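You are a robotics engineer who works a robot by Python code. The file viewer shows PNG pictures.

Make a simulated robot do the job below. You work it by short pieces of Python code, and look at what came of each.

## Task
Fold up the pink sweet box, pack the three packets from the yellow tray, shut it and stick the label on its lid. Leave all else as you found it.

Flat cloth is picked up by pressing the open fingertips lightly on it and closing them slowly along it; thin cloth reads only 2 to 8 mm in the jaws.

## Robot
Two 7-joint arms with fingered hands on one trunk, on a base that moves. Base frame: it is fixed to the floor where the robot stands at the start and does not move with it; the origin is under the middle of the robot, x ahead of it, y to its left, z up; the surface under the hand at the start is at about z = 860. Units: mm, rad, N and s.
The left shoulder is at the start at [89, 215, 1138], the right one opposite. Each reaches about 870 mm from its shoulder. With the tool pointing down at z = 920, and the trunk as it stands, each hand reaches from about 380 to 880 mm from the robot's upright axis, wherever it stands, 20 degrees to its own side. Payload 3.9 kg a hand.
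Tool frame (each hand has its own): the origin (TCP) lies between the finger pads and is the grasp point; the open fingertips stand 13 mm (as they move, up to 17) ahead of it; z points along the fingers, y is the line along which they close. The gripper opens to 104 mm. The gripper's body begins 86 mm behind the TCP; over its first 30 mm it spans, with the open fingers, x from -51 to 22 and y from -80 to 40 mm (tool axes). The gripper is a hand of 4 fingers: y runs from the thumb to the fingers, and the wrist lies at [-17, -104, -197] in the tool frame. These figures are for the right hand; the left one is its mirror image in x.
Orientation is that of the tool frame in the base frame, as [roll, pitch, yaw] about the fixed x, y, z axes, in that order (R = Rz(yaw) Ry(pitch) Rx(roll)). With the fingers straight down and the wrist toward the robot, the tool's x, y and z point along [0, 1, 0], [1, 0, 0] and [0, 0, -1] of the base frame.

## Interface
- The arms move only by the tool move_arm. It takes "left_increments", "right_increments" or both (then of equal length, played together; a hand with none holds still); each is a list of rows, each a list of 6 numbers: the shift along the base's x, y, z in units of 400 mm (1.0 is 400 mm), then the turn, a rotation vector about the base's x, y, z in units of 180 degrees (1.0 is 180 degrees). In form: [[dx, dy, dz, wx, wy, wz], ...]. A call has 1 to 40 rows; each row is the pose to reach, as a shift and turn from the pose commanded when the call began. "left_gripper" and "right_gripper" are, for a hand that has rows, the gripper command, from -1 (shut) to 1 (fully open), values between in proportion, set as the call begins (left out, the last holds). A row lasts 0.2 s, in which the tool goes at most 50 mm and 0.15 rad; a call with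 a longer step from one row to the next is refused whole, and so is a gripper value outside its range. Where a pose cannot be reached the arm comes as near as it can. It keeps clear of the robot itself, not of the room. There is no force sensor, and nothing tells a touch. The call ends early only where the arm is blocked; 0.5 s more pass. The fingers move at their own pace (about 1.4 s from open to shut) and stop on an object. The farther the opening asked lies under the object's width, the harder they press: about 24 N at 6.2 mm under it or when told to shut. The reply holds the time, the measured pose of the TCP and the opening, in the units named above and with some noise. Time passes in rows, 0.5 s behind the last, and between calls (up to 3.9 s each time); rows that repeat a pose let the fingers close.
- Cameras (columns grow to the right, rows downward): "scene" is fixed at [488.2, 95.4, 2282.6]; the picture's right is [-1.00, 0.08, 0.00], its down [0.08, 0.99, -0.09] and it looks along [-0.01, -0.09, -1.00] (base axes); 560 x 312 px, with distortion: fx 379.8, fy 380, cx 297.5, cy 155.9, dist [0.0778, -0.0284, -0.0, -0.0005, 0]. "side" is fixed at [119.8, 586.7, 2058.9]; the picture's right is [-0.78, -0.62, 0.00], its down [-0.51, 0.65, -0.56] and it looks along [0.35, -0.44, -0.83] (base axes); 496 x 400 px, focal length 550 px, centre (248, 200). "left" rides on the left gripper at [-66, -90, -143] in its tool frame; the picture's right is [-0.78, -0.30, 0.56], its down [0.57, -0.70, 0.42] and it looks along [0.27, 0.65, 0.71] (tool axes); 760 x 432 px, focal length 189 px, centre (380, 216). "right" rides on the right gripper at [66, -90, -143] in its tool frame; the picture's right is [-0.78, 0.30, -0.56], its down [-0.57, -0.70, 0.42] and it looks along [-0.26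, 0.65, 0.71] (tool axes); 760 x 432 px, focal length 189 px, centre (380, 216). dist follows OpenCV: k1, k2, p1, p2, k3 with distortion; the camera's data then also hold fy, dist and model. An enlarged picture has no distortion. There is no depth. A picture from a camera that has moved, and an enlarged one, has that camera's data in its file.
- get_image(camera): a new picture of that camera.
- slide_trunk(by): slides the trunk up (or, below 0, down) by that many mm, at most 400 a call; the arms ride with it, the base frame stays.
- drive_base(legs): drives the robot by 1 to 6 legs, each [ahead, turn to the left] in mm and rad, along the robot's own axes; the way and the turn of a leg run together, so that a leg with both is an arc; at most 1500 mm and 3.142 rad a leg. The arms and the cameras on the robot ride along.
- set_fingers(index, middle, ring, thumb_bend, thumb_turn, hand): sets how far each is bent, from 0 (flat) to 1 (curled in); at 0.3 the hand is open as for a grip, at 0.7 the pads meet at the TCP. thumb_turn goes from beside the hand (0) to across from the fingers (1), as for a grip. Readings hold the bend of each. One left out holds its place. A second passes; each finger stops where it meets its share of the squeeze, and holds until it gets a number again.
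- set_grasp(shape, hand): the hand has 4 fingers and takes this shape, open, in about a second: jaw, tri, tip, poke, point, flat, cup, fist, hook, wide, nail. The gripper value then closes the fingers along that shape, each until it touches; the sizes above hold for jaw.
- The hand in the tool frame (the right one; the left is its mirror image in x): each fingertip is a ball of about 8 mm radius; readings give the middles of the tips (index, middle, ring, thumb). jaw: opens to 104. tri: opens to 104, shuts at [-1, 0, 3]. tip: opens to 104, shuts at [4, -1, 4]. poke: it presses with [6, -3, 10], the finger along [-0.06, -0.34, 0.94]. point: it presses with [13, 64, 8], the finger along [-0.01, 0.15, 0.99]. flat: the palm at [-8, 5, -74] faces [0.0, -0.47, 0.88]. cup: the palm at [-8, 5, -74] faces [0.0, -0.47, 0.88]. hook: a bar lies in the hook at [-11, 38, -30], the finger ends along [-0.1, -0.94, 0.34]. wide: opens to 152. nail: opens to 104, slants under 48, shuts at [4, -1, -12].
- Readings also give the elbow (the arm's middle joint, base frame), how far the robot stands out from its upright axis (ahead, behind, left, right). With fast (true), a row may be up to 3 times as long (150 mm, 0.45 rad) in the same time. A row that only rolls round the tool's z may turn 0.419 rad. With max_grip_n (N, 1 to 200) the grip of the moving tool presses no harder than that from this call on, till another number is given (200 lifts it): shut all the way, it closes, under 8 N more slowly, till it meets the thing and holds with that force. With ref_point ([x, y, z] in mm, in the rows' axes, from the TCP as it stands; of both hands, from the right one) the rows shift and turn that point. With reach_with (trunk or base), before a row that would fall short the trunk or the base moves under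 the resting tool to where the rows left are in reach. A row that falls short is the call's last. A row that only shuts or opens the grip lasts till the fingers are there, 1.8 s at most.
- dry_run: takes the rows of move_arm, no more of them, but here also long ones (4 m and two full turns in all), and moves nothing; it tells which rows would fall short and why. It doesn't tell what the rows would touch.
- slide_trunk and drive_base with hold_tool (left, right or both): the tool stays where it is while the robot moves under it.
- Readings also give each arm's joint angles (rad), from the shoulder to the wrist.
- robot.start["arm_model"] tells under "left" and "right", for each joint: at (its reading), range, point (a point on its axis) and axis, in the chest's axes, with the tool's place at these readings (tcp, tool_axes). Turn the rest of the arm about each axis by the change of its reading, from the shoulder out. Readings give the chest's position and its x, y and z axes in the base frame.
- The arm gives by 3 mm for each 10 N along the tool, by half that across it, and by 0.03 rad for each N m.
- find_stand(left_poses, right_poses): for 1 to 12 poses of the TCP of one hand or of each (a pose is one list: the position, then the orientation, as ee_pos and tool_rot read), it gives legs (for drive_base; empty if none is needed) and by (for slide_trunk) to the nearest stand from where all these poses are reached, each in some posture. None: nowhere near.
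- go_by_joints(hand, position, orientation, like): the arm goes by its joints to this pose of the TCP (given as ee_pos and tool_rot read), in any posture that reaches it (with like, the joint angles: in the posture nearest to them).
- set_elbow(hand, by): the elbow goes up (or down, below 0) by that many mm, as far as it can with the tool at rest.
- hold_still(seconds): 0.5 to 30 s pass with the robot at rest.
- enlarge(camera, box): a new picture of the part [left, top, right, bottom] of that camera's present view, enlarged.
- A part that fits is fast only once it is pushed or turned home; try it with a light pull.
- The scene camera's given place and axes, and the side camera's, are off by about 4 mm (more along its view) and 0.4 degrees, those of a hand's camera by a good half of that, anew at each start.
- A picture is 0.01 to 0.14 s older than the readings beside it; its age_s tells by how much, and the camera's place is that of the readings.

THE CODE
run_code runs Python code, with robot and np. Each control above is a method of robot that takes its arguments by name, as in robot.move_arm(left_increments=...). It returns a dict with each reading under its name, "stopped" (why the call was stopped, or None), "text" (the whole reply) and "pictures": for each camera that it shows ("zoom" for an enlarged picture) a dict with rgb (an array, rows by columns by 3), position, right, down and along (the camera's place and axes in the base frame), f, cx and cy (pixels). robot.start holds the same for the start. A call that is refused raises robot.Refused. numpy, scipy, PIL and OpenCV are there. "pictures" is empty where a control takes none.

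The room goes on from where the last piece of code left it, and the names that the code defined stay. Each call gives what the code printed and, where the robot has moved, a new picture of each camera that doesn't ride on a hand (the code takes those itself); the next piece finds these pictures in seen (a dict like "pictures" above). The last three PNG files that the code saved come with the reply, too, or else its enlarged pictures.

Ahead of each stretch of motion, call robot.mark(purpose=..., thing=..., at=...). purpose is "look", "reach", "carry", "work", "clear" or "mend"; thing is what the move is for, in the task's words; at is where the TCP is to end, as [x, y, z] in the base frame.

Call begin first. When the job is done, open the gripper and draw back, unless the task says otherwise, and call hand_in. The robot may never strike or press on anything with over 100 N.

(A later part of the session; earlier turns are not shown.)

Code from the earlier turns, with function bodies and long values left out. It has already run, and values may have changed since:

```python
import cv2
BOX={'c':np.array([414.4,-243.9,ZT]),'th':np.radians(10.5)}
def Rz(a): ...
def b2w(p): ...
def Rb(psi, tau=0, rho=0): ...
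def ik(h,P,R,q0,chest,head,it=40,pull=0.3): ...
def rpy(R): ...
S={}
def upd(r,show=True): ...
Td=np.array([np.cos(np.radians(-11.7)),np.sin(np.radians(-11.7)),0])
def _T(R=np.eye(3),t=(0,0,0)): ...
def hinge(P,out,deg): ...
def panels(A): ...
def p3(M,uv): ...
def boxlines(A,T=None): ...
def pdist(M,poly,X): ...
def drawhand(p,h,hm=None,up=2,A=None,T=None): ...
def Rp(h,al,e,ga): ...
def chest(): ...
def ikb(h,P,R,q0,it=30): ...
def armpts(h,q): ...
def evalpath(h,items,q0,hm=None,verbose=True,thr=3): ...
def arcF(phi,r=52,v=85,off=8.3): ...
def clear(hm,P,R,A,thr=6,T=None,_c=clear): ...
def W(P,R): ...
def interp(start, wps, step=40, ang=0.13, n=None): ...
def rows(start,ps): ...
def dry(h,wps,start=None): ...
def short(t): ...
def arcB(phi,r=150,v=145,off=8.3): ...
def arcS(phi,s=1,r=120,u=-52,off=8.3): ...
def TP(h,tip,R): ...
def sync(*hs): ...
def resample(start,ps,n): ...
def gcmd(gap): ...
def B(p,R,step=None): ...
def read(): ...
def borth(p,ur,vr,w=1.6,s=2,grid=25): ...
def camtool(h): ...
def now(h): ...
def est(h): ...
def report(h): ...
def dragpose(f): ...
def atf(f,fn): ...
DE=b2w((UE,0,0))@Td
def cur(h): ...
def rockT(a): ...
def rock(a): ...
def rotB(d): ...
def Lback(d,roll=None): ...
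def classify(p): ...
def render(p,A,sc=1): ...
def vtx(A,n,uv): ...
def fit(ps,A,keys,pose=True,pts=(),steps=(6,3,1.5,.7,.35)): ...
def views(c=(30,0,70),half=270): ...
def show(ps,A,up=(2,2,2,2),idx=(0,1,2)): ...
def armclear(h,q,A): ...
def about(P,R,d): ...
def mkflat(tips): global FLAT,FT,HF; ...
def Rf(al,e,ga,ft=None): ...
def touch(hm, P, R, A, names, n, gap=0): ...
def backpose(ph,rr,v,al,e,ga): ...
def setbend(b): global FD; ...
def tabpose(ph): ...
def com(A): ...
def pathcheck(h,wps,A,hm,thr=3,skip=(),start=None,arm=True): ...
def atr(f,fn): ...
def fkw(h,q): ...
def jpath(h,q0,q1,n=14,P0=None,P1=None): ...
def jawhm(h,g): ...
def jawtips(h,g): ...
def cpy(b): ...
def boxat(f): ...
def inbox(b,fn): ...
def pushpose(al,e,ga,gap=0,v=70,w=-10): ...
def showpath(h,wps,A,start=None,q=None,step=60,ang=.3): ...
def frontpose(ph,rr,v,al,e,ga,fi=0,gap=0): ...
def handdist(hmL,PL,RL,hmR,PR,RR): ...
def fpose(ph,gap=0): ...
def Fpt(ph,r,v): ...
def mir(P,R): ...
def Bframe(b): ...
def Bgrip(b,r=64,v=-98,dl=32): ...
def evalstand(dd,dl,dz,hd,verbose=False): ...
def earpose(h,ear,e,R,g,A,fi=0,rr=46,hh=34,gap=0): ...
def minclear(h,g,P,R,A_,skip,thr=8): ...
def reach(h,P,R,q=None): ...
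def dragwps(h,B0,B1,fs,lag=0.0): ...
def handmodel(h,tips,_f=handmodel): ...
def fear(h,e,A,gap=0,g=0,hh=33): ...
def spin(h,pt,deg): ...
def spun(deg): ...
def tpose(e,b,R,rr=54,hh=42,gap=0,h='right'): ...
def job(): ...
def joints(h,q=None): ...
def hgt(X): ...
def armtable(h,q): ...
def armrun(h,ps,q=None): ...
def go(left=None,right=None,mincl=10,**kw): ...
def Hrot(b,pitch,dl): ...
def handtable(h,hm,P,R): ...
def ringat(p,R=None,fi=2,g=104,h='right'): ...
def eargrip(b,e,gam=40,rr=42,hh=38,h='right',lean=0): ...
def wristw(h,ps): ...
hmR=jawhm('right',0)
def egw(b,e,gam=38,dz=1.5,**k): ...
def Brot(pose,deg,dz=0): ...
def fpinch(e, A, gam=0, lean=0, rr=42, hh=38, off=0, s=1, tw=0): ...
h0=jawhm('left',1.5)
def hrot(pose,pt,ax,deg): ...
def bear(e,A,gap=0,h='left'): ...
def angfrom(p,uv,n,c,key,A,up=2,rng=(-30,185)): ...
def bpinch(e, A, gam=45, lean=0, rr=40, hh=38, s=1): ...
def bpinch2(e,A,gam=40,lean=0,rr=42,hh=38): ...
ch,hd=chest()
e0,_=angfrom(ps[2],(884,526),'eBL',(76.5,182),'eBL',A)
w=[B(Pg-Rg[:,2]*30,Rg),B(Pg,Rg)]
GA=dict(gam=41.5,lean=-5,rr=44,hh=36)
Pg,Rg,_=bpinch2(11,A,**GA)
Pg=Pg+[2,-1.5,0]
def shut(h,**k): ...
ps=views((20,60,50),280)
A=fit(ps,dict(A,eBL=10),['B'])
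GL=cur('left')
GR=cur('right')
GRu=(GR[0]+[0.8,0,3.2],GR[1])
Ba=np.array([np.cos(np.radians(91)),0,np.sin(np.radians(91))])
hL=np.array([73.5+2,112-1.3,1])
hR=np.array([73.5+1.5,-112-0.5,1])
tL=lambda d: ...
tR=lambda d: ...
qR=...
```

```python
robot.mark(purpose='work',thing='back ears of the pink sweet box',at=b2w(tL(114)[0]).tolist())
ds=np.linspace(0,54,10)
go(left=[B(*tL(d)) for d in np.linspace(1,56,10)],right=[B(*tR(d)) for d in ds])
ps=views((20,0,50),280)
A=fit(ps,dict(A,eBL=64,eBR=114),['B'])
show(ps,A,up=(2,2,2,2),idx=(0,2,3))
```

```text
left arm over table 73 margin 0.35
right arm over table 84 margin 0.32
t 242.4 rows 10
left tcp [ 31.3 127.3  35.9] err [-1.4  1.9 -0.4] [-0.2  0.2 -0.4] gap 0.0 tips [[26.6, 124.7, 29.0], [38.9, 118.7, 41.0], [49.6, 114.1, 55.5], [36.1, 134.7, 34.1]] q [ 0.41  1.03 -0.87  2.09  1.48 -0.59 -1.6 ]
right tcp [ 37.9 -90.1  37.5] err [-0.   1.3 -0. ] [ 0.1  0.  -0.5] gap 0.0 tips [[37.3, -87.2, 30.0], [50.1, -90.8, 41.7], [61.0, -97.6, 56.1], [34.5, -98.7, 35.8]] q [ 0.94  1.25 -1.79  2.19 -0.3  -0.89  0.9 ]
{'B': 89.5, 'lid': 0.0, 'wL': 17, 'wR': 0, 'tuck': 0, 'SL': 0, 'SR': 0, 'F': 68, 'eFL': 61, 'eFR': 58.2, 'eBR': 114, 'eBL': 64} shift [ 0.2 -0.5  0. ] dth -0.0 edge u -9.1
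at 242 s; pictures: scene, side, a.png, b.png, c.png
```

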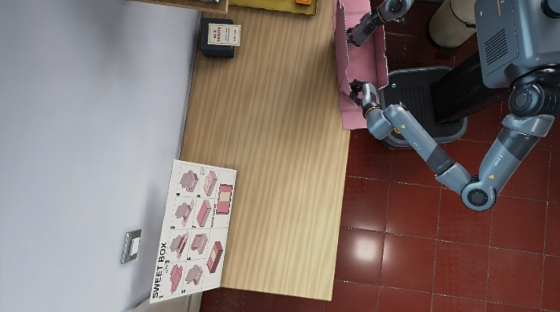

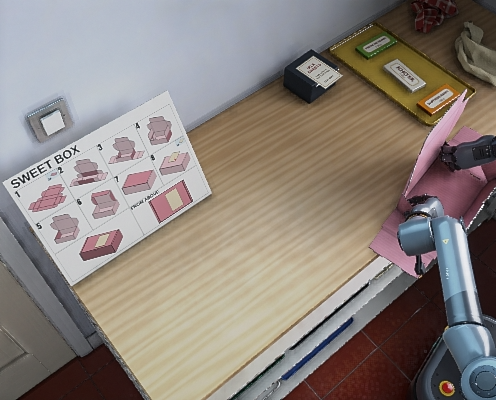

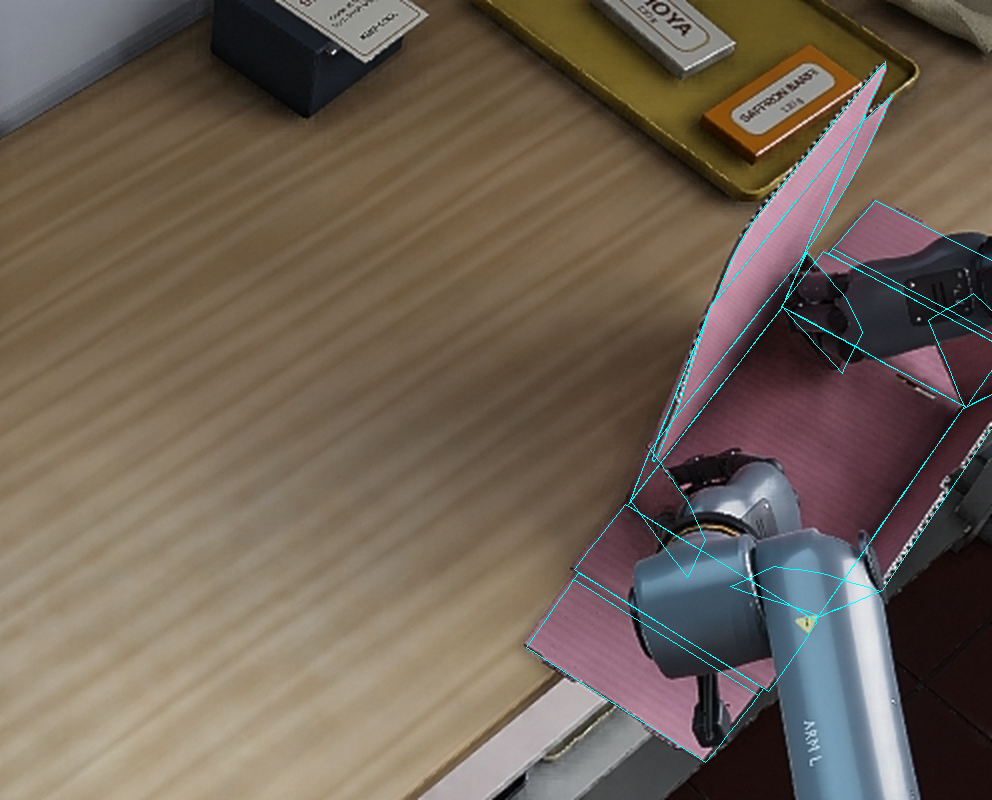

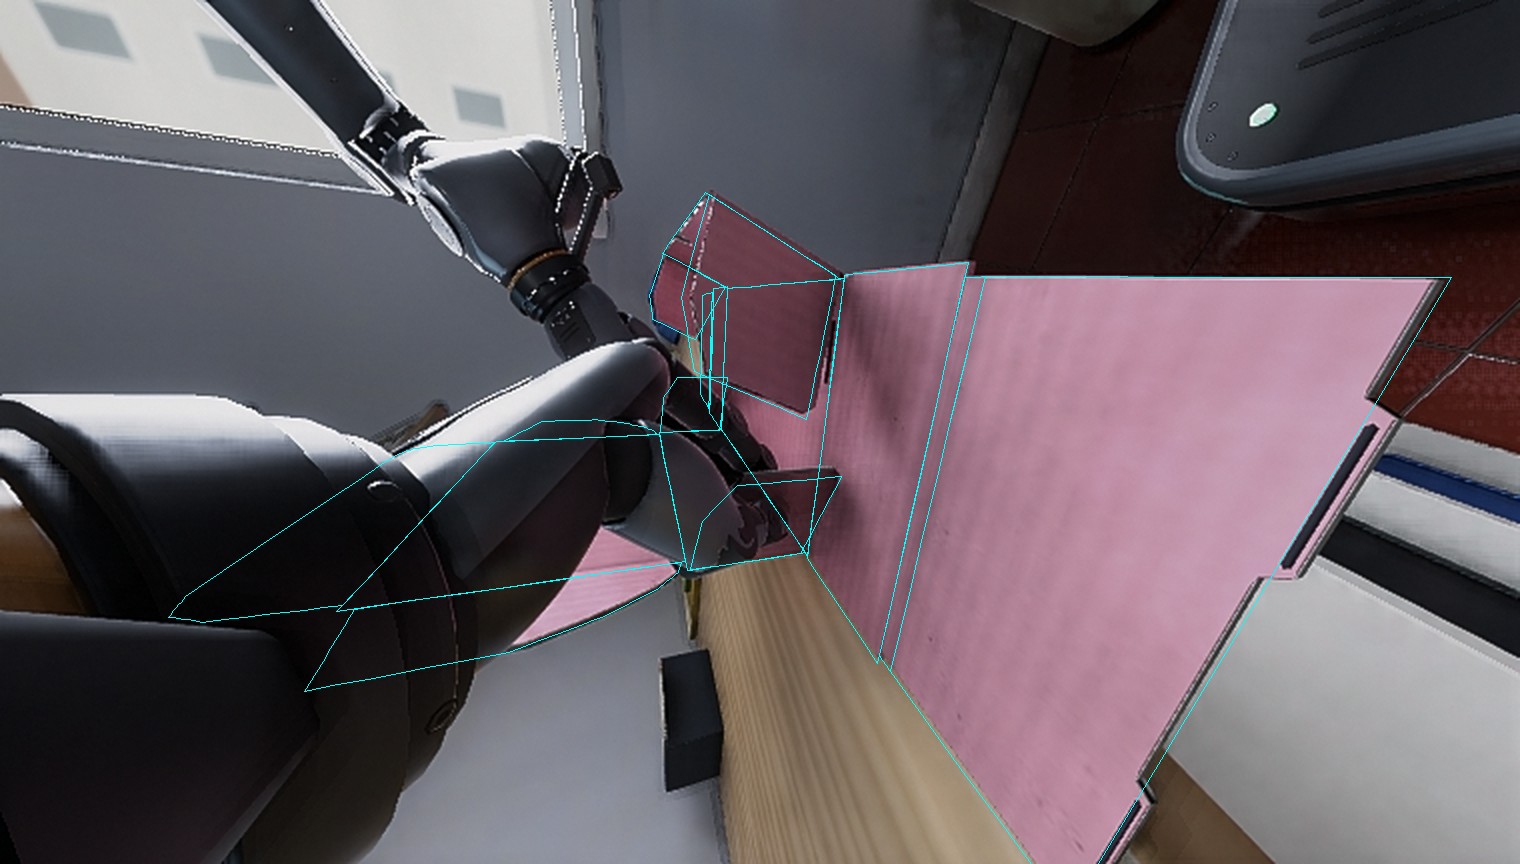

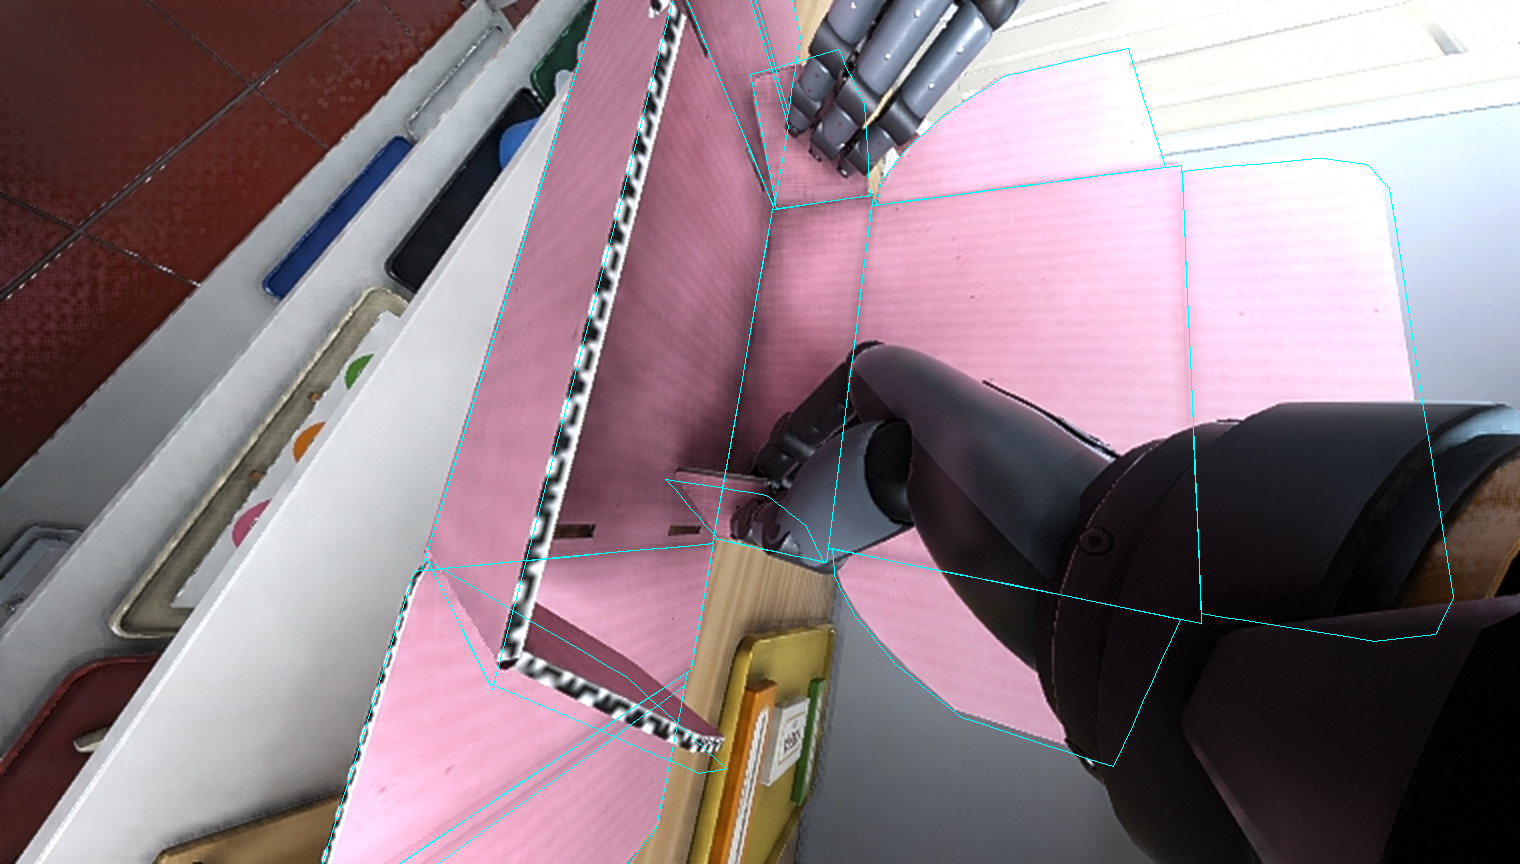

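```python
go(left=[B(*tL(d)) for d in np.linspace(62.5,116,9)],right=[B(*tR(d)) for d in np.linspace(48,4,9)])
ps=views((20,0,50),280)
A=fit(ps,dict(A,eBL=124,eBR=68),['B'])
show(ps,A,up=(2,2,2,2),idx=(0,2,3))
```

```text
left arm over table 569 margin 0.36
right arm over table 84 margin 0.33
t 244.7 rows 9
left tcp [38.6 82.6 37.7] err [-2.4  1.1  1.3] [-0.  -0.1 -0.4] gap 0.0 tips [[38.6, 77.1, 30.8], [49.8, 85.0, 42.8], [59.2, 91.7, 58.4], [34.6, 90.5, 35.7]] q [-0.09  0.17 -0.82  1.95 -0.49 -0.91 -0.28]
right tcp [  32.6 -126.7   37.6] err [-2.2  0.1  0.1] [ 0.4  0.1 -0.2] gap 0.0 tips [[30.1, -125.4, 30.0], [40.8, -117.7, 41.7], [53.0, -113.5, 56.2], [37.1, -134.8, 36.0]] q [ 0.32  1.39 -0.97  1.85 -0.79  0.43  0.65]
{'B': 89.8, 'lid': 0.0, 'wL': 17, 'wR': 0, 'tuck': 0, 'SL': 0, 'SR': 0, 'F': 68, 'eFL': 61, 'eFR': 58.2, 'eBR': 68, 'eBL': 124} shift [-1.   2.2  0. ] dth -0.38 edge u -7.7
at 245 s; pictures: scene, side, a.png, b.png, c.png
```

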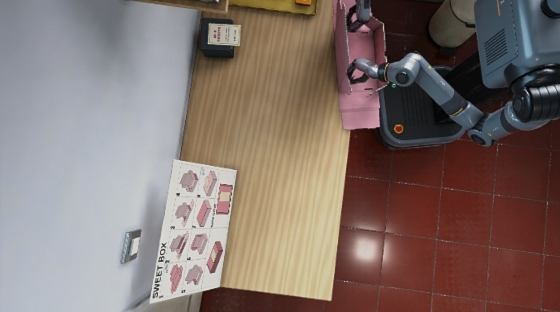

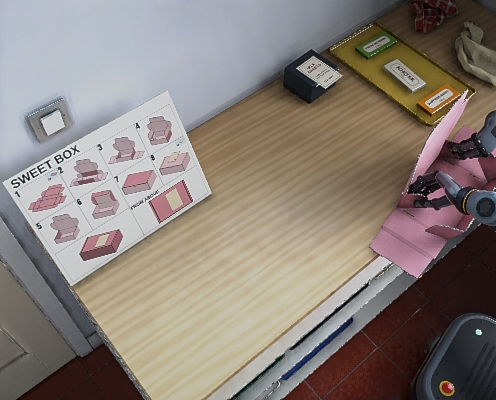

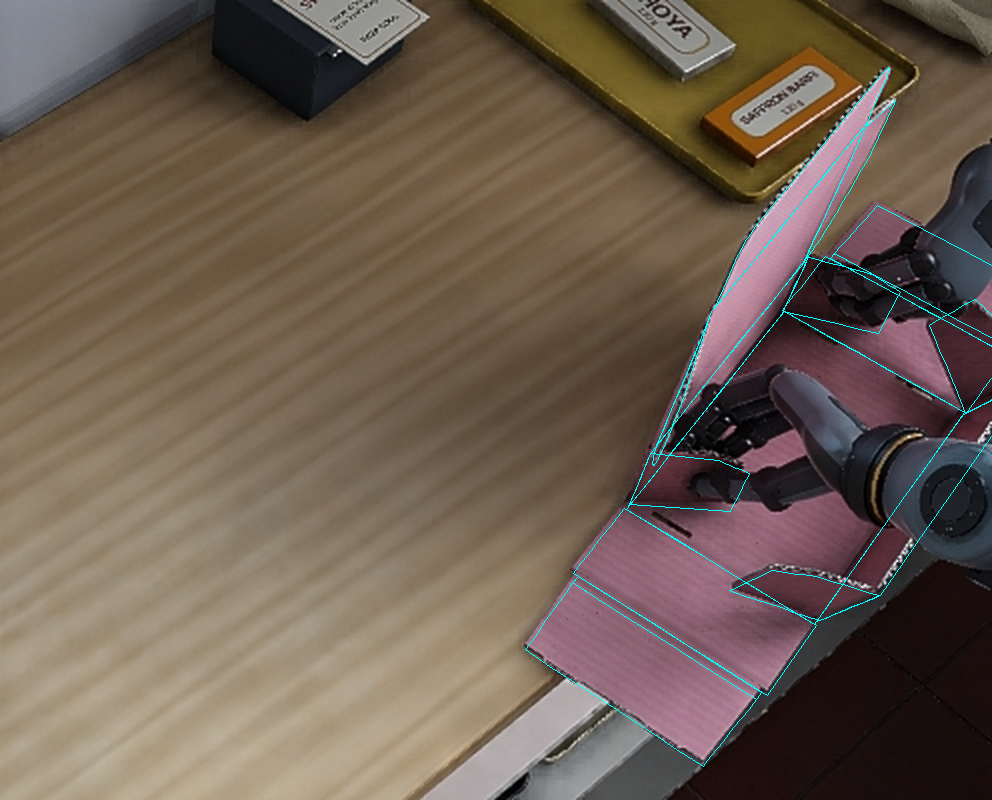

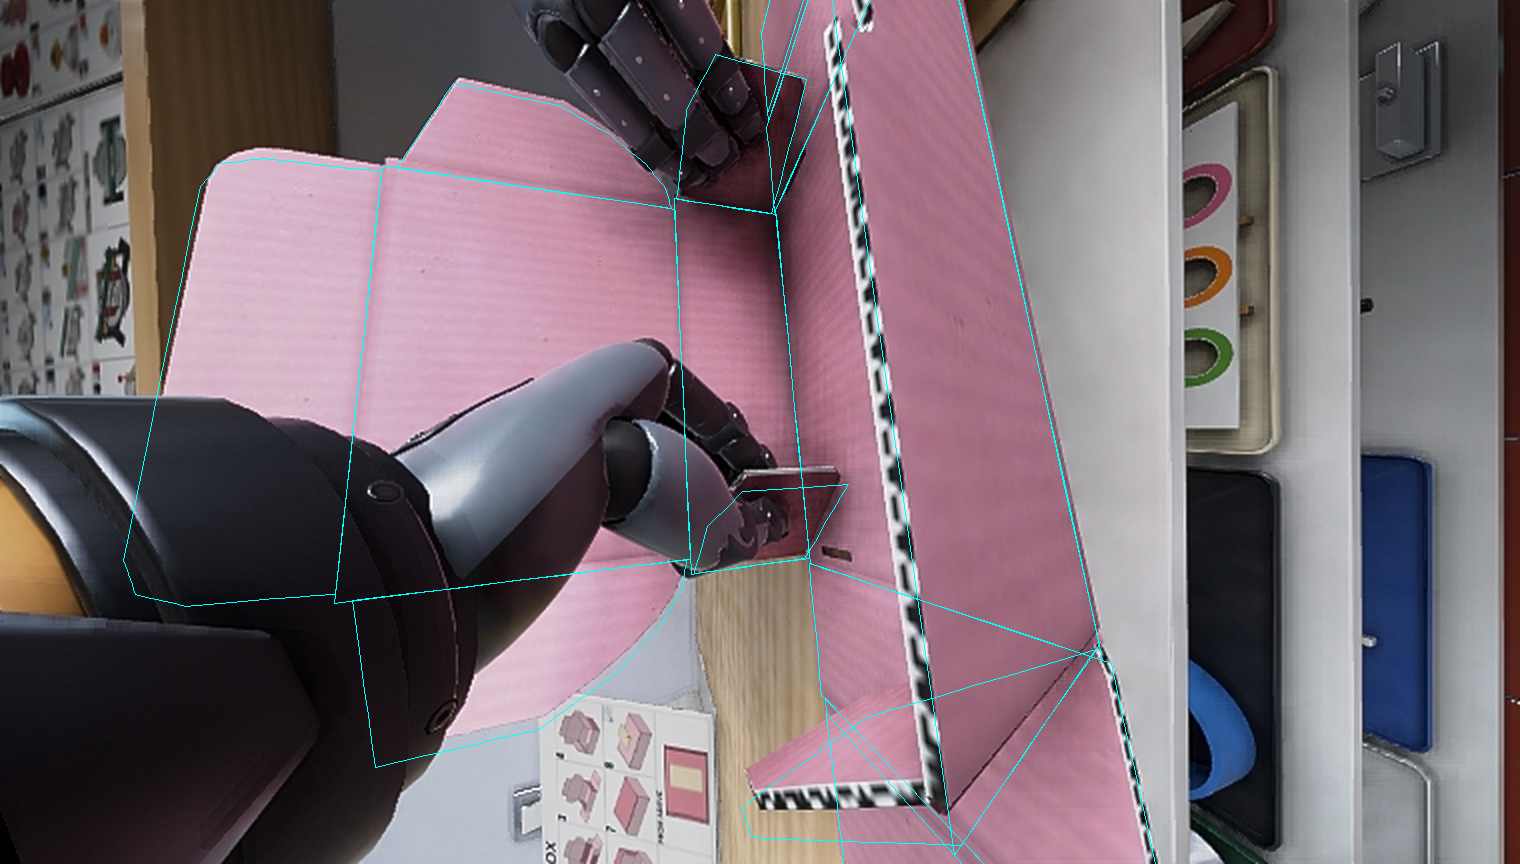

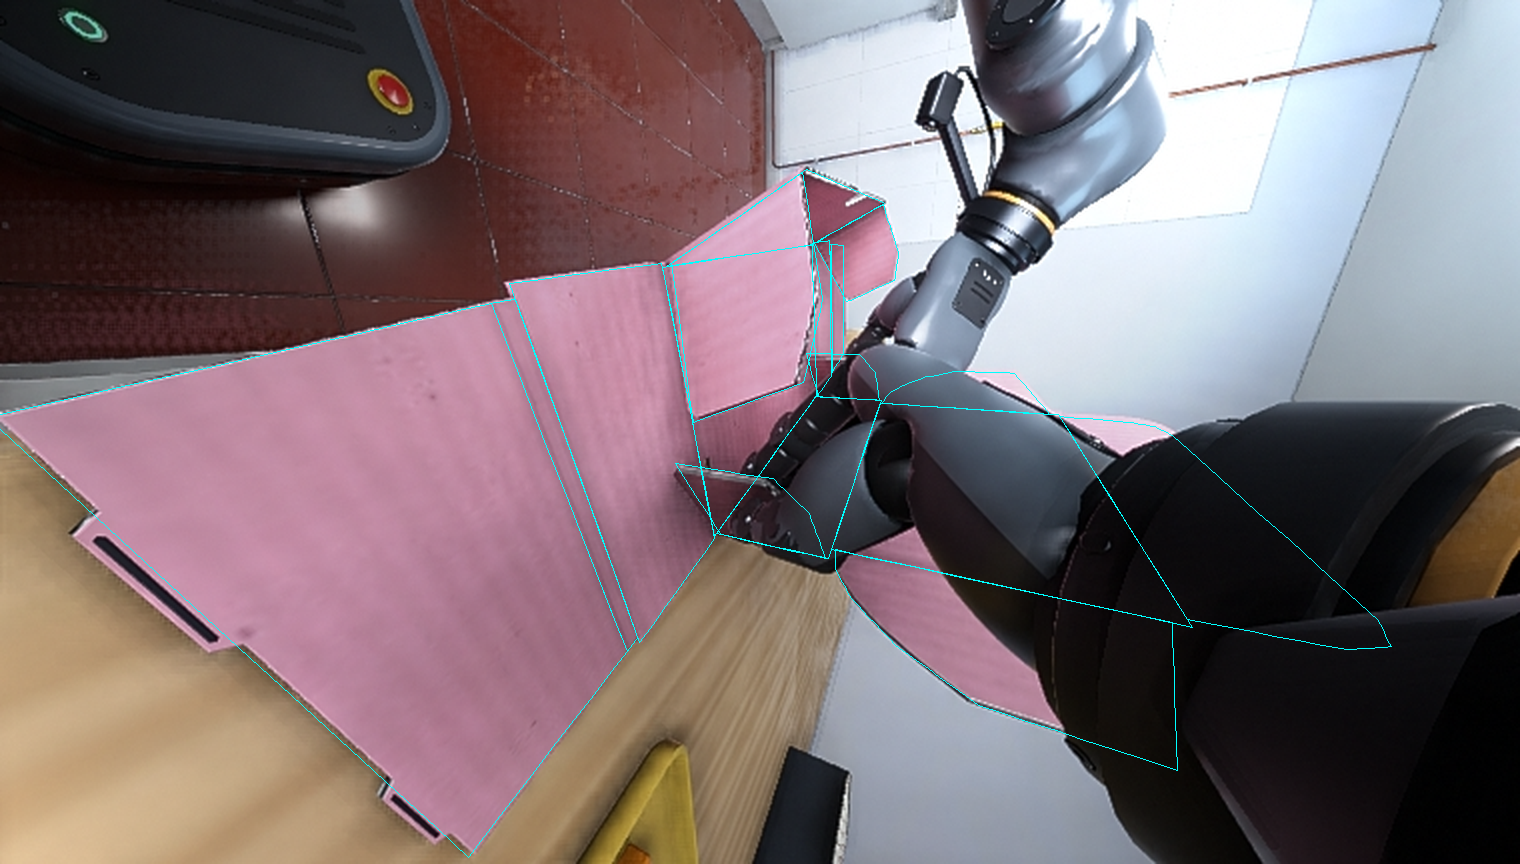

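```python
def thpose(h,pt,R,g): return np.array(pt,float)-R@jawtips(h,g)[3],R
def spt(S_,r,u=0,s=1): a=np.radians(S_); return np.array([u,s*(115+r*np.cos(a)+9.2*np.sin(a)),1+r*np.sin(a)-9.2*np.cos(a)])
A1=dict(A,B=72,eBL=68,eBR=68)
hO=jawhm('left',104)
print('edge u at v', [(v,round(float((DE-b2w((0,v,0))@Td)/(Rz(BOX['th'])[:,0]@Td)))) for v in (115,180,230,330,430)])
for psi,tau in ((-80,85),(-70,85),(-80,75),(-70,75)):
    print(psi,tau); q=np.array([0.3,0.5,-0.4,1.4,1.7,-1.2,-1.3])
    for S_,r,I_ in ((-3,122,0),(10,112,6),(20,95,10),(30,75,8),(40,58,5),(60,50,5),(90,45,5)):
        P,R=thpose('left',spt(S_,r,-5),Rb(psi,tau,0),104); A_=dict(A1,SL=max(0,S_),IL=I_,eBL=max(68,S_),eFL=max(61,S_))
        Pw,Rw=W(P,R)[:2]; q,er,m,el=ik('left',Pw,Rw,q,ch,hd,it=50)
        print('  ',S_,P.round(),round(er),round(m,2),q.round(2),armtable('left',q),clear(hO,P,R,A_,8))
```

```text
edge u at v [(115, 14), (180, 26), (230, 36), (330, 55), (430, 74)]
-80 85
   -3 [ -4. 232.  45.] 0 0.15 [ 0.16  0.27  0.22  1.04  2.32 -1.85 -1.76] 395 {'th2-IL': -4.5, 'th3-IL': -2.3}
   10 [ -4. 223.  71.] 0 0.22 [ 0.1   0.24  0.24  1.21  2.31 -1.79 -1.68] 421 {'th1-IL': 2.5, 'th2-IL': -1.8, 'th3-IL': 1.5}
   20 [ -4. 203.  85.] 0 0.27 [ 0.07  0.2   0.23  1.31  2.29 -1.74 -1.64] 434 {'th1-IL': 1.4, 'th2-IL': 4.5, 'th3-IL': 3.9}
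   30 [ -4. 180.  90.] 0 0.32 [ 0.05  0.16  0.2   1.37  2.27 -1.69 -1.64] 440 {'th3-SL': 1.9, 'th3-stL': 0.5, 'th1-IL': 4.7, 'th2-IL': 4.0, 'th3-IL': 0.6}
   40 [ -4. 161.  91.] 0 0.35 [ 0.04  0.14  0.17  1.4   2.25 -1.66 -1.65] 440 {'th2-SL': 7.7, 'th3-SL': 0.1, 'th2-stL': 5.2, 'th3-stL': 2.9, 'th2-IL': 5.1, 'th3-IL': 5.3}
   60 [ -4. 144.  99.] 0 0.39 [ 0.02  0.11  0.15  1.45  2.23 -1.62 -1.64] 449 {'th3-eFL': 7.8, 'th3-SL': 0.1}
   90 [ -4. 120. 106.] 0 0.44 [ 0.01  0.08  0.11  1.49  2.21 -1.57 -1.64] 455 {'th3-eFL': 6.9, 'th3-SL': 0.1}
-70 85
   -3 [ -4. 232.  45.] 0 0.27 [ 0.04  0.17  0.32  1.21  2.27 -1.74 -1.78] 395 {'th1-IL': 5.9, 'th2-IL': -5.2, 'th3-IL': -2.3}
   10 [ -4. 223.  71.] 0 0.33 [-0.01  0.14  0.31  1.36  2.26 -1.68 -1.71] 421 {'th1-IL': -0.0, 'th2-IL': -2.3, 'th3-IL': 1.2}
   20 [ -4. 203.  85.] 0 0.38 [-0.04  0.11  0.29  1.46  2.24 -1.63 -1.68] 434 {'th1-IL': 0.1, 'th2-IL': 3.9, 'th3-IL': 3.9}
   30 [ -4. 181.  90.] 0 0.43 [-0.06  0.08  0.24  1.51  2.22 -1.58 -1.69] 440 {'th3-SL': 1.9, 'th3-stL': 0.5, 'th1-IL': 3.1, 'th2-IL': 3.3, 'th3-IL': 0.6}
   40 [ -4. 161.  91.] 0 0.46 [-0.08  0.06  0.21  1.53  2.21 -1.55 -1.7 ] 441 {'th2-SL': 6.6, 'th3-SL': 0.1, 'th2-stL': 4.3, 'th3-stL': 2.8, 'th1-IL': 7.1, 'th2-IL': 4.3, 'th3-IL': 5.0}
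   60 [ -4. 144.  99.] 0 0.45 [-0.09  0.04  0.17  1.58  2.2  -1.5  -1.7 ] 449 {'th3-eFL': 7.8, 'th3-SL': 0.1}
   90 [ -4. 120. 106.] 0 0.43 [-0.11  0.03  0.12  1.62  2.18 -1.45 -1.71] 455 {'th3-eFL': 6.9, 'th3-SL': 0.1}
-80 75
   -3 [ -2. 222.  43.] 0 0.3 [ 0.09  0.3   0.17  1.25  2.22 -1.71 -1.7 ] 428 {'th1-IL': 7.1, 'th2-IL': -8.5, 'th3-IL': -5.9}
   10 [ -2. 213.  69.] 0 0.35 [ 0.05  0.28  0.18  1.39  2.21 -1.66 -1.62] 454 {'th1-IL': -0.5, 'th2-IL': -7.3, 'th3-IL': -2.5}
   20 [ -2. 193.  83.] 0 0.39 [ 0.02  0.24  0.17  1.48  2.19 -1.61 -1.59] 468 {'th1-IL': -7.4, 'th2-IL': -0.9, 'th3-IL': 2.7}
   30 [ -2. 170.  89.] 0 0.44 [ 0.01  0.21  0.14  1.53  2.16 -1.57 -1.58] 473 {'th3-SL': 1.9, 'th3-stL': 0.5, 'th1-IL': -4.0, 'th2-IL': 0.1, 'th3-IL': 0.6}
   40 [ -2. 151.  89.] 0 0.47 [-0.    0.19  0.11  1.55  2.14 -1.54 -1.58] 474 {'th2-SL': 5.3, 'th3-SL': 0.1, 'th2-stL': 1.7, 'th3-stL': 1.5, 'th1-IL': 0.5, 'th2-IL': 1.3, 'th3-IL': 2.6}
   60 [ -2. 134.  98.] 0 0.51 [-0.01  0.16  0.08  1.6   2.12 -1.5  -1.57] 482 {'th3-eFL': 7.8, 'th3-SL': 0.1, 'th3-stL': 7.8}
   90 [ -2. 110. 104.] 0 0.54 [-0.02  0.14  0.04  1.64  2.09 -1.45 -1.56] 489 {'th3-eFL': 6.9, 'th3-SL': 0.1}
-70 75
   -3 [ -0. 223.  43.] 0 0.41 [-0.03  0.2   0.26  1.4   2.16 -1.59 -1.71] 428 {'th1-IL': 5.0, 'th2-IL': -9.8, 'th3-IL': -5.9}
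   10 [ -0. 213.  69.] 0 0.46 [-0.06  0.18  0.25  1.53  2.14 -1.55 -1.64] 454 {'th1-IL': -2.7, 'th2-IL': -8.1, 'th3-IL': -2.8}
   20 [ -0. 194.  83.] 0 0.51 [-0.09  0.15  0.22  1.61  2.12 -1.5  -1.61] 468 {'th1-IL': -8.7, 'th2-IL': -2.2, 'th3-IL': 2.1}
   30 [ -0. 171.  89.] 0 0.53 [-0.11  0.13  0.18  1.66  2.1  -1.45 -1.61] 473 {'th3-SL': 1.9, 'th3-stL': 0.5, 'th1-IL': -5.5, 'th2-IL': -0.6, 'th3-IL': 0.6}
   40 [ -0. 152.  89.] 0 0.51 [-0.12  0.11  0.14  1.68  2.09 -1.41 -1.62] 474 {'th2-SL': 4.2, 'th3-SL': 0.1, 'th2-stL': 0.8, 'th3-stL': 1.1, 'th1-IL': -1.2, 'th2-IL': 0.5, 'th3-IL': 2.1, 'palm-IL': 6.9}
   60 [ -0. 134.  98.] 0 0.5 [-0.13  0.1   0.1   1.73  2.07 -1.37 -1.61] 482 {'th3-eFL': 7.8, 'th2-SL': 7.2, 'th3-SL': 0.1, 'th2-stL': 7.2, 'th3-stL': 7.4}
   90 [ -0. 111. 104.] 0 0.49 [-0.14  0.09  0.04  1.76  2.05 -1.31 -1.61] 489 {'th3-eFL': 6.9, 'th3-SL': 0.1}
at 245 s; pictures: none, as the robot has not moved
```

```python
A.update(eBL=68,eBR=68,B=90)
back=[tL(d) for d in np.linspace(108.5,57,8)]
Pb,Rb_=back[-1]; out=(Pb-Rb_[:,2]*50+[0,2,14],Rb_)
RS=Rb(-72,85,0)
Pa,_=thpose('left',(-8,290,-18),RS,104); Pu,_=thpose('left',(-5,238,-17),RS,104)
wa=[B(*p) for p in back]; wb=[B(*out,25)]
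wc=[B((-15,230,120),Rb(-90,55,0)),B(Pa+[0,0,35],RS),B(Pa,RS),B(Pu,RS,27)]
pathcheck('left',wb,A,jawhm('left',16),thr=6,start=wa[-1])
pathcheck('left',wc,A,jawhm('left',60),thr=10,start=wb[-1])
pathcheck('left',wc,A,hO,thr=10,start=wb[-1])
showpath('left',wa[-1:]+wb+wc,A,step=200,ang=.6); print(short(dry('left',wa+wb+wc)))
print(min(handtable('left',hO,*p) for p in interp(wb[-1],wc,15,.1)))
GRb=tR(4)
for d in (-6,-12,-18): print(Brot(GRb,d)[0].round(1),{k:v for k,v in clear(hmR,*Brot(GRb,d),dict(A,B=90+d),8).items() if 'eBR' not in k})
```

```text
left clear: {'th3-eBL': (5.7, 0.0)} | every row is in reach
Traceback (most recent call last):
  File "code161", line 9, in <module>
    pathcheck('left',wc,A,jawhm('left',60),thr=10,start=wb[-1])
    ~~~~~~~~~^^^^^^^^^^^^^^^^^^^^^^^^^^^^^^^^^^^^^^^^^^^^^^^^^^
  File "code62", line 3, in pathcheck
    ps_=interp(start or CMD[h],wps,15,0.1); bad={}; q=np.array(S[h+'_joint angles'])
  File "code23", line 7, in interp
    out=[];P0,R0=start
           ^^^^^
ValueError: too many values to unpack (expected 2)
at 245 s; pictures: scene, side
```

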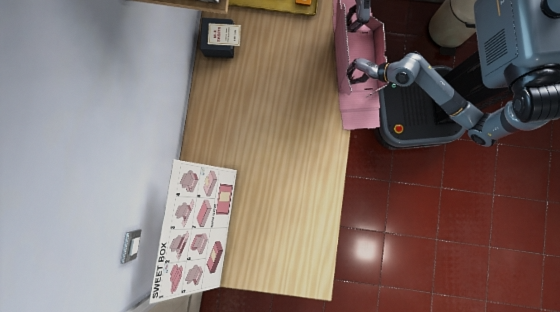

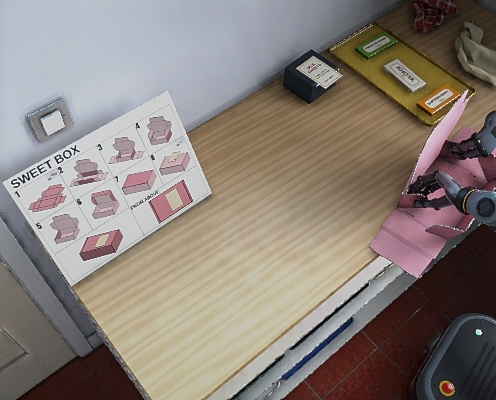

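```python
st=wb[-1][:2]
pathcheck('left',wc,A,jawhm('left',30),thr=10,start=st)
pathcheck('left',wc,A,hO,thr=10,start=st)
showpath('left',wa[-1:]+wb+wc,A,step=200,ang=.6); print(short(dry('left',wa+wb+wc)))
print(min(handtable('left',hO,*p) for p in interp(st,wc,15,.1)))
GRb=tR(4)
for d in (-6,-12,-18): print(Brot(GRb,d)[0].round(1),{k:v for k,v in clear(hmR,*Brot(GRb,d),dict(A,B=90+d),8).items() if 'eBR' not in k})
```

```text
left clear: {'th3-IL': (2.2, 1.0), 'th1-IL': (7.5, 1.0), 'th2-IL': (-0.2, 1.0)} | every row is in reach
left clear: {'th1-IL': (7.9, 1.0), 'th2-IL': (-2.1, 1.0), 'th3-IL': (0.2, 1.0)} | every row is in reach
[ 37. 102.  36.] 0 0.38 [ 0.08  0.65 -0.81  2.13  0.27 -0.69 -0.68] 92.0
[ 32. 125.  36.] 0 0.4 [ 0.63  1.15 -1.13  2.11  1.52 -0.39 -1.52] 108.0
[ 22. 131.  53.] 0 0.33 [ 0.61  1.2  -1.1   2.18  1.52 -0.4  -1.49] 120.0
[ 13. 137.  70.] 0 0.26 [ 0.58  1.26 -1.06  2.25  1.52 -0.41 -1.46] 133.0
[  3. 143.  87.] 0 0.2 [ 0.56  1.32 -1.01  2.32  1.54 -0.42 -1.45] 148.0
[ -6. 186. 104.] 0 0.52 [ 0.2   1.11 -0.43  1.99  2.28 -0.96 -1.78] 196.0
[-15. 230. 120.] 0 0.54 [ 0.07  0.72 -0.06  1.68  2.32 -1.46 -1.46] 206.0
[-11. 258.  98.] 0 0.37 [ 0.01  0.44  0.19  1.5   2.3  -1.63 -1.56] 195.0
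[ -7. 286.  77.] 0 0.22 [ 0.04  0.27  0.37  1.24  2.35 -1.78 -1.66] 193.0
[ -7. 286.  42.] 0 0.15 [ 0.11  0.29  0.36  1.05  2.32 -1.86 -1.76] 197.0
[ -5. 260.  42.] 0 0.2 [ 0.08  0.24  0.33  1.11  2.3  -1.81 -1.77] 172.0
[ -4. 234.  43.] 0 0.24 [ 0.06  0.2   0.3   1.17  2.28 -1.77 -1.78] 146.0
every row is in reach
73
[  38.8 -126.9   41.4] {}
[  43.2 -126.9   44.8] {}
[  48.  -126.9   47.7] {}
at 245 s; pictures: scene, side
```

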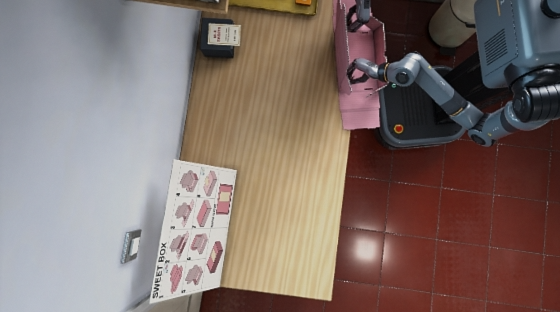

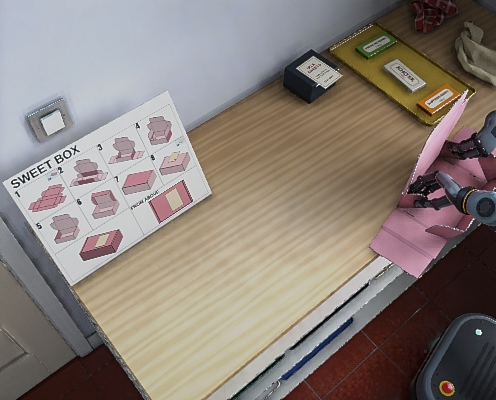

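```python
Pa,_=thpose('left',(-8,286,-24),RS,104)
robot.mark(purpose='clear',thing='left back ear of the pink sweet box',at=b2w(out[0]).tolist())
go(left=wa,ang=0.135)
go(left=[B(Pb+[0,0.3,0.5],Rb_),B(Pb-Rb_[:,2]*3,Rb_)]+wb,lg=18)
robot.mark(purpose='reach',thing='left side wall of the pink sweet box',at=b2w(Pa).tolist())
go(left=[B((-15,230,120),Rb(-90,55,0)),B(Pa+[0,0,40],RS),B(Pa,RS)],right=[B(*Brot(GRb,d)) for d in np.linspace(-2,-16,8)],lg=104)
ps=views((0,60,50),280)
A=fit(ps,dict(A,B=74),['B','F'])
show(ps,A,up=(2,2,2,2),idx=(0,2,3))
```

```text
left arm over table 569 margin 0.35
t 247.1 rows 9
left tcp [ 30.  125.6  36.3] err [-2.4  1.   0. ] [ 0.1 -0.3 -0.4] gap 0.0 tips [[25.4, 123.0, 29.3], [37.7, 117.2, 41.4], [48.4, 113.6, 57.4], [34.7, 133.1, 34.5]] q [ 0.65  1.16 -1.16  2.12  1.54 -0.38 -1.53]
left arm over table 571 margin 0.2
t 249.7 rows 5
left tcp [  1.2 144.4  87.7] err [-1.4  1.8  0.6] [-0.1 -0.  -0.1] gap 19.0 tips [[-8.4, 130.5, 80.5], [3.5, 124.2, 94.2], [16.4, 120.0, 109.0], [10.1, 160.1, 84.2]] q [ 0.63  1.35 -1.09  2.33  1.57 -0.38 -1.46]
left arm over table 386 margin 0.14
right arm over table 90 margin 0.67
t 253.1 rows 15
left tcp [ -8.  284.2  36.9] err [-1.3  2.2  1.3] [-0.5 -0.2 -0.1] gap 94.7 tips [[-16.4, 273.9, 95.6], [5.7, 279.4, 96.8], [26.9, 290.0, 97.1], [-9.4, 287.4, -23.5]] q [ 0.11  0.42  0.13  0.98  2.52 -1.81 -1.88]
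right tcp [  45.4 -126.8   47.1] err [-1.   0.1  0.3] [ 0.  -0.1 -0.3] gap 0.0 tips [[40.1, -124.2, 40.2], [55.2, -119.2, 49.9], [69.7, -114.5, 60.5], [49.2, -134.9, 44.3]] q [ 0.6   1.35 -1.13  1.71 -0.83  0.68  0.99]
{'B': 74.3, 'lid': 0.0, 'wL': 17, 'wR': 0, 'tuck': 0, 'SL': 0, 'SR': 0, 'F': 72.5, 'eFL': 61, 'eFR': 58.2, 'eBR': 68, 'eBL': 68} shift [-1.4  0.2  0. ] dth -0.18 edge u -6.3
at 253 s; pictures: scene, side, a.png, b.png, c.png
```

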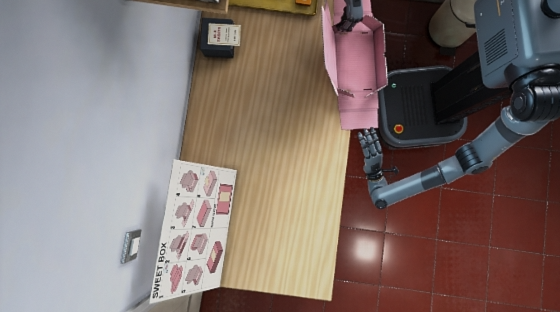

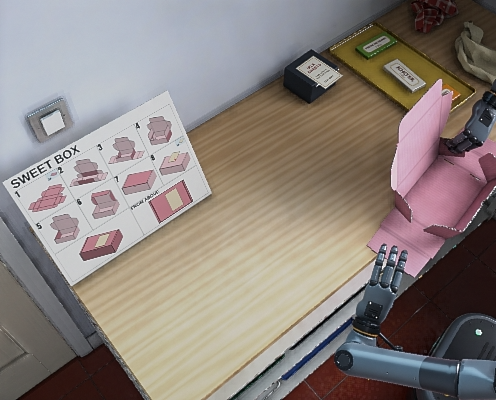

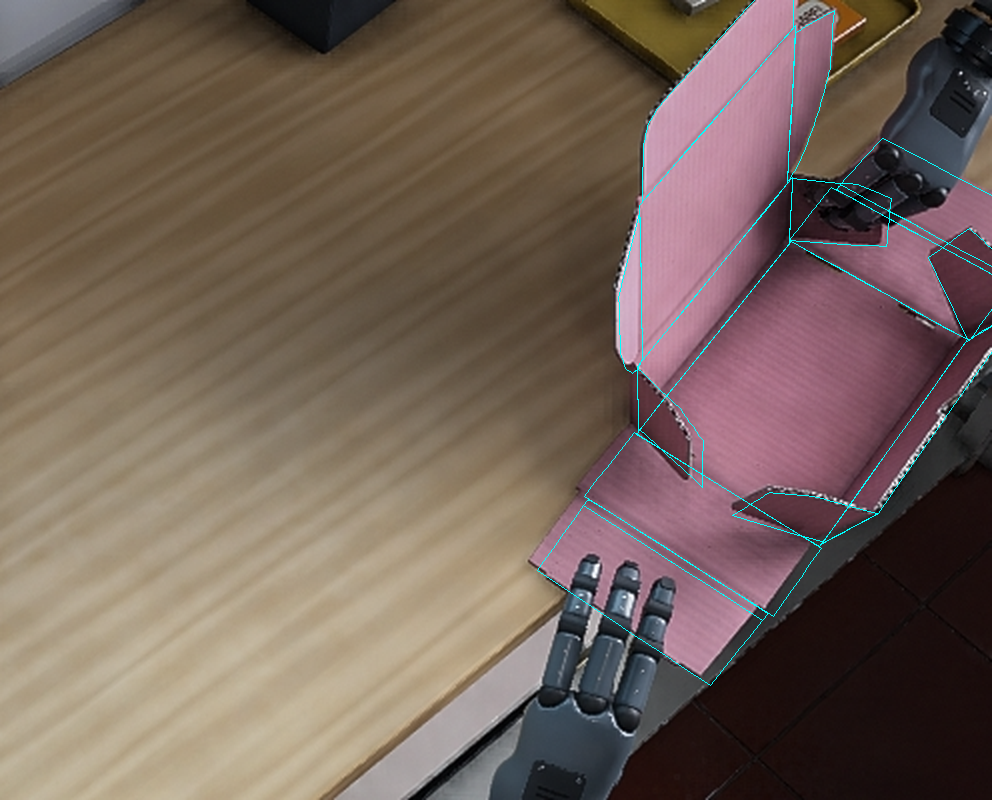

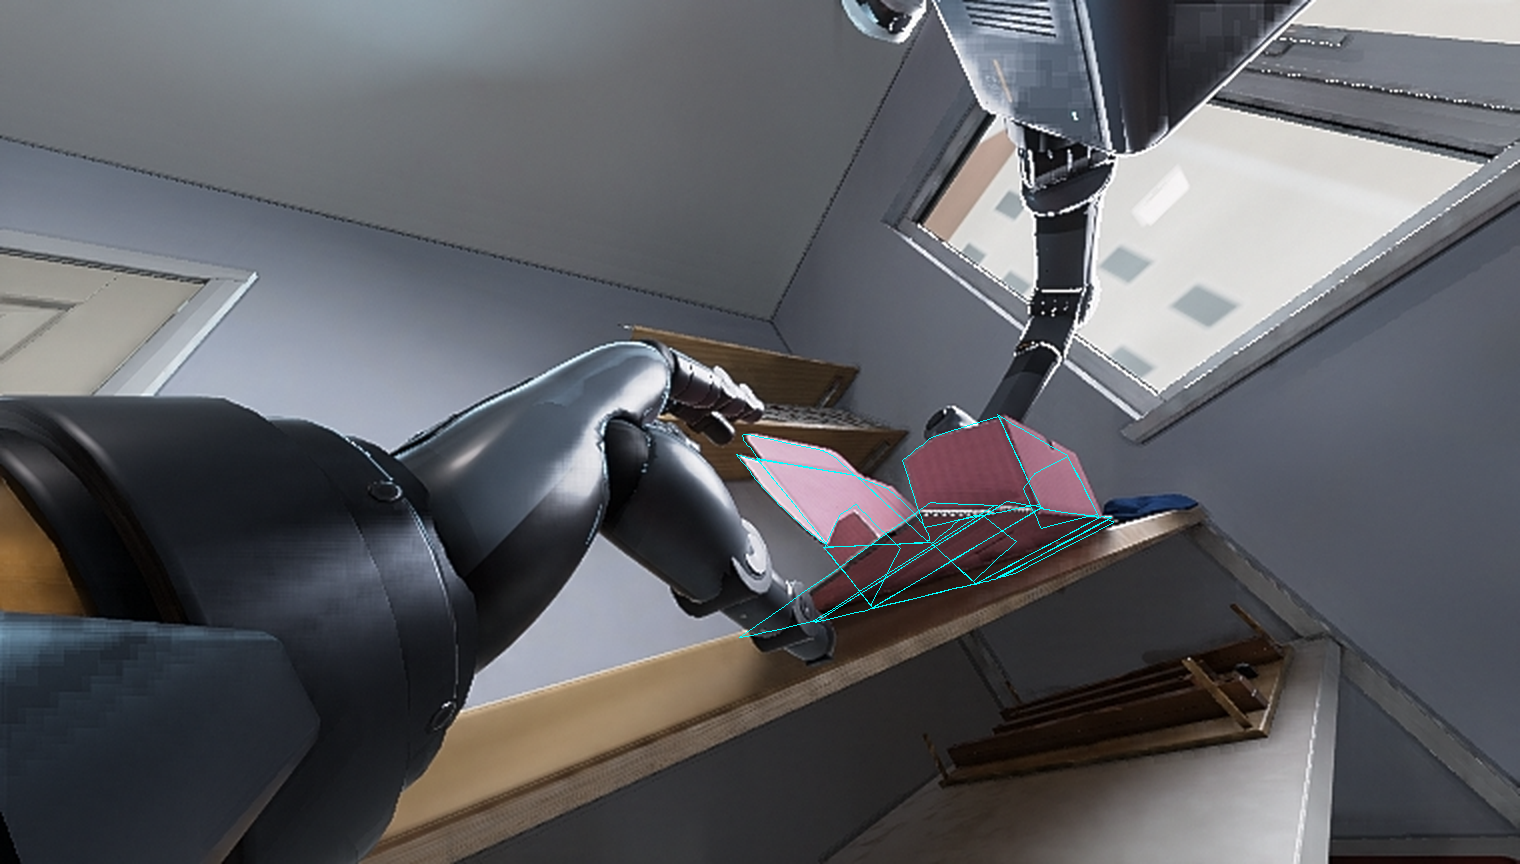

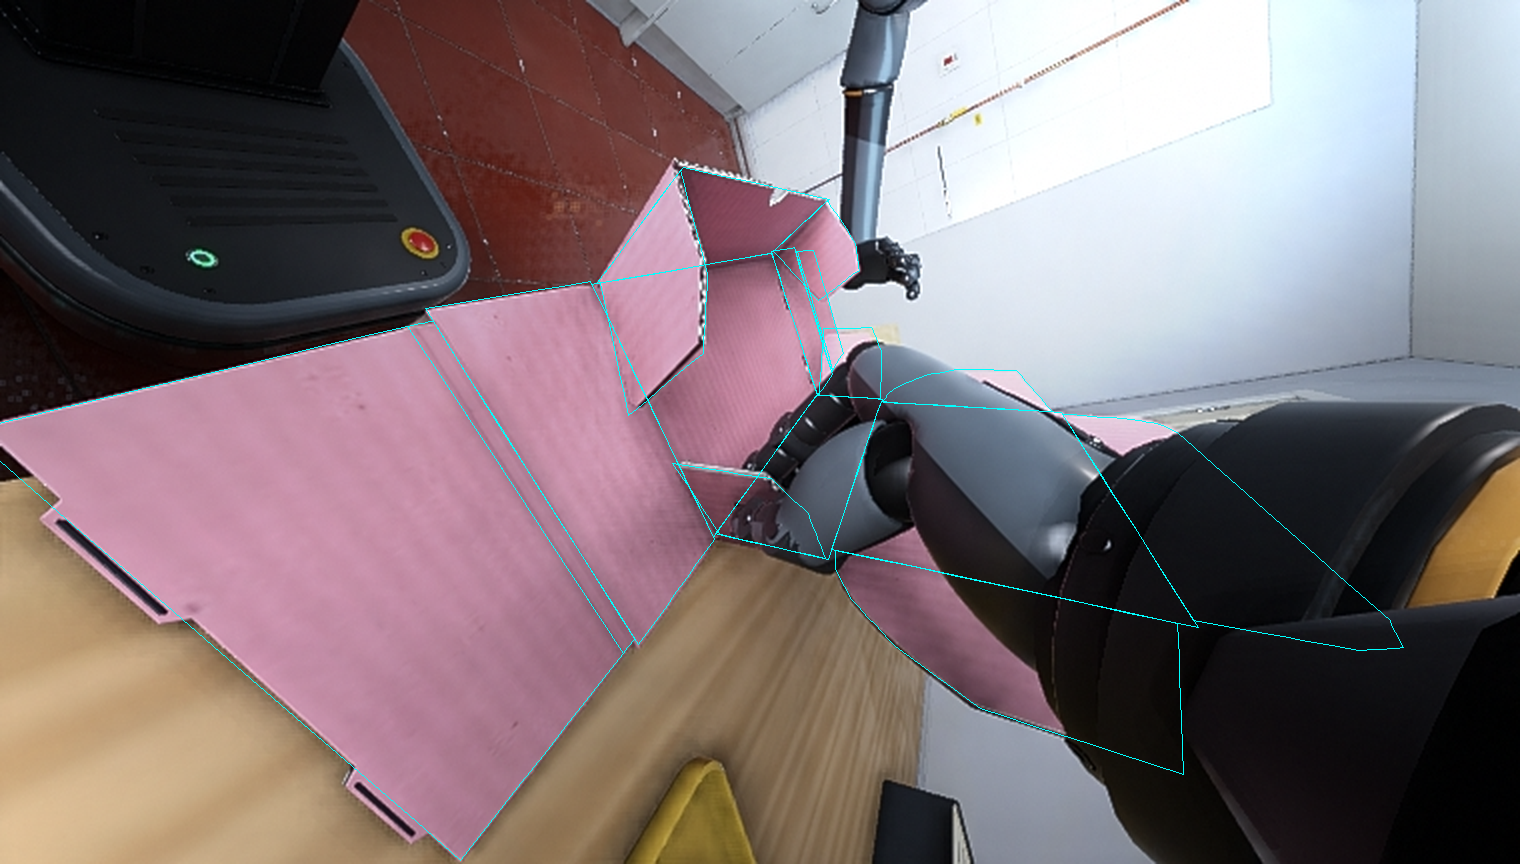

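```python
for (i,x,y) in [(2,960,470),(2,960,545),(2,1060,470),(2,850,530),(2,1000,600),(2,820,480),(3,720,490),(3,740,210),(3,500,50),(3,600,100),(3,100,420),(0,660,420),(0,800,515),(0,900,700),(0,300,300),(0,620,400)]:
    c=ps[i]['rgb'][y//2,x//2]; print(i,x,y,c,cv2.cvtColor(c[None,None],cv2.COLOR_RGB2HSV)[0,0])
```

```text
2 960 470 [123  70  84] [172 110 123]
2 960 545 [79 43 50] [174 116  79]
2 1060 470 [170 117 137] [169  80 170]
2 850 530 [134  77  88] [174 108 134]
2 1000 600 [73 58 47] [13 91 73]
2 820 480 [213 174 197] [162  47 213]
3 720 490 [124  74  89] [171 103 124]
3 740 210 [132  71  91] [170 118 132]
3 500 50 [93 43 37] [  3 154  93]
3 600 100 [101  54  52] [  1 124 101]
3 100 420 [192 143 164] [167  65 192]
0 660 420 [95 54 61] [175 110  95]
0 800 515 [87 50 60] [172 108  87]
0 900 700 [26 13 13] [  0 127  26]
0 300 300 [100  84  67] [ 15  84 100]
0 620 400 [77 60 50] [11 89 77]
at 253 s; pictures: none, as the robot has not moved
```

```python
def classify(p):
    im=cv2.GaussianBlur(p['rgb'],(3,3),0.6).astype(np.float32); R_,G_,B_=im[...,0],im[...,1],im[...,2]; s=im.sum(2)+1
    rg=(R_-G_)/s; bg=(B_-G_)/s
    pink=((rg>0.035)&(bg>0.004)&(s>170)&(rg<0.2))|((rg>0.1)&(rg<0.27)&(bg>0.022)&(s>130))
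    wood=(bg<-0.025)&(s>120)
    floor=(rg>0.12)&(bg<0.003)
    grey=(abs(rg)<0.015)&(s>330)&(s<690)&(p['position'][2]<0)
    return pink,(wood|floor|grey)&~pink
A=fit(ps,dict(A,eBL=60,F=69),['B','F','eBL','eFL','eFR','wL'])
print(angfrom(ps[0],(688,478),'eBL',(76.5,182),'eBL',A),angfrom(ps[0],(735,507),'eFL',(-76.5,182),'eFL',A),angfrom(ps[3],(637,407),'eFR',(-76.5,-182),'eFR',A))
show(ps,A,up=(2,2,2,2),idx=(0,2,1))
```

```text
{'B': 74.3, 'lid': 0.0, 'wL': 15.5, 'wR': 0, 'tuck': 0, 'SL': 0, 'SR': 0, 'F': 70.5, 'eFL': 66.3, 'eFR': 56.0, 'eBR': 68, 'eBL': 43.4} shift [ 0.4 -0.   0. ] dth -0.17 edge u -6.8
(62.5, 13.6) (65.5, 0.8) (60.5, 6.3)
at 253 s; pictures: a.png, b.png, c.png
```

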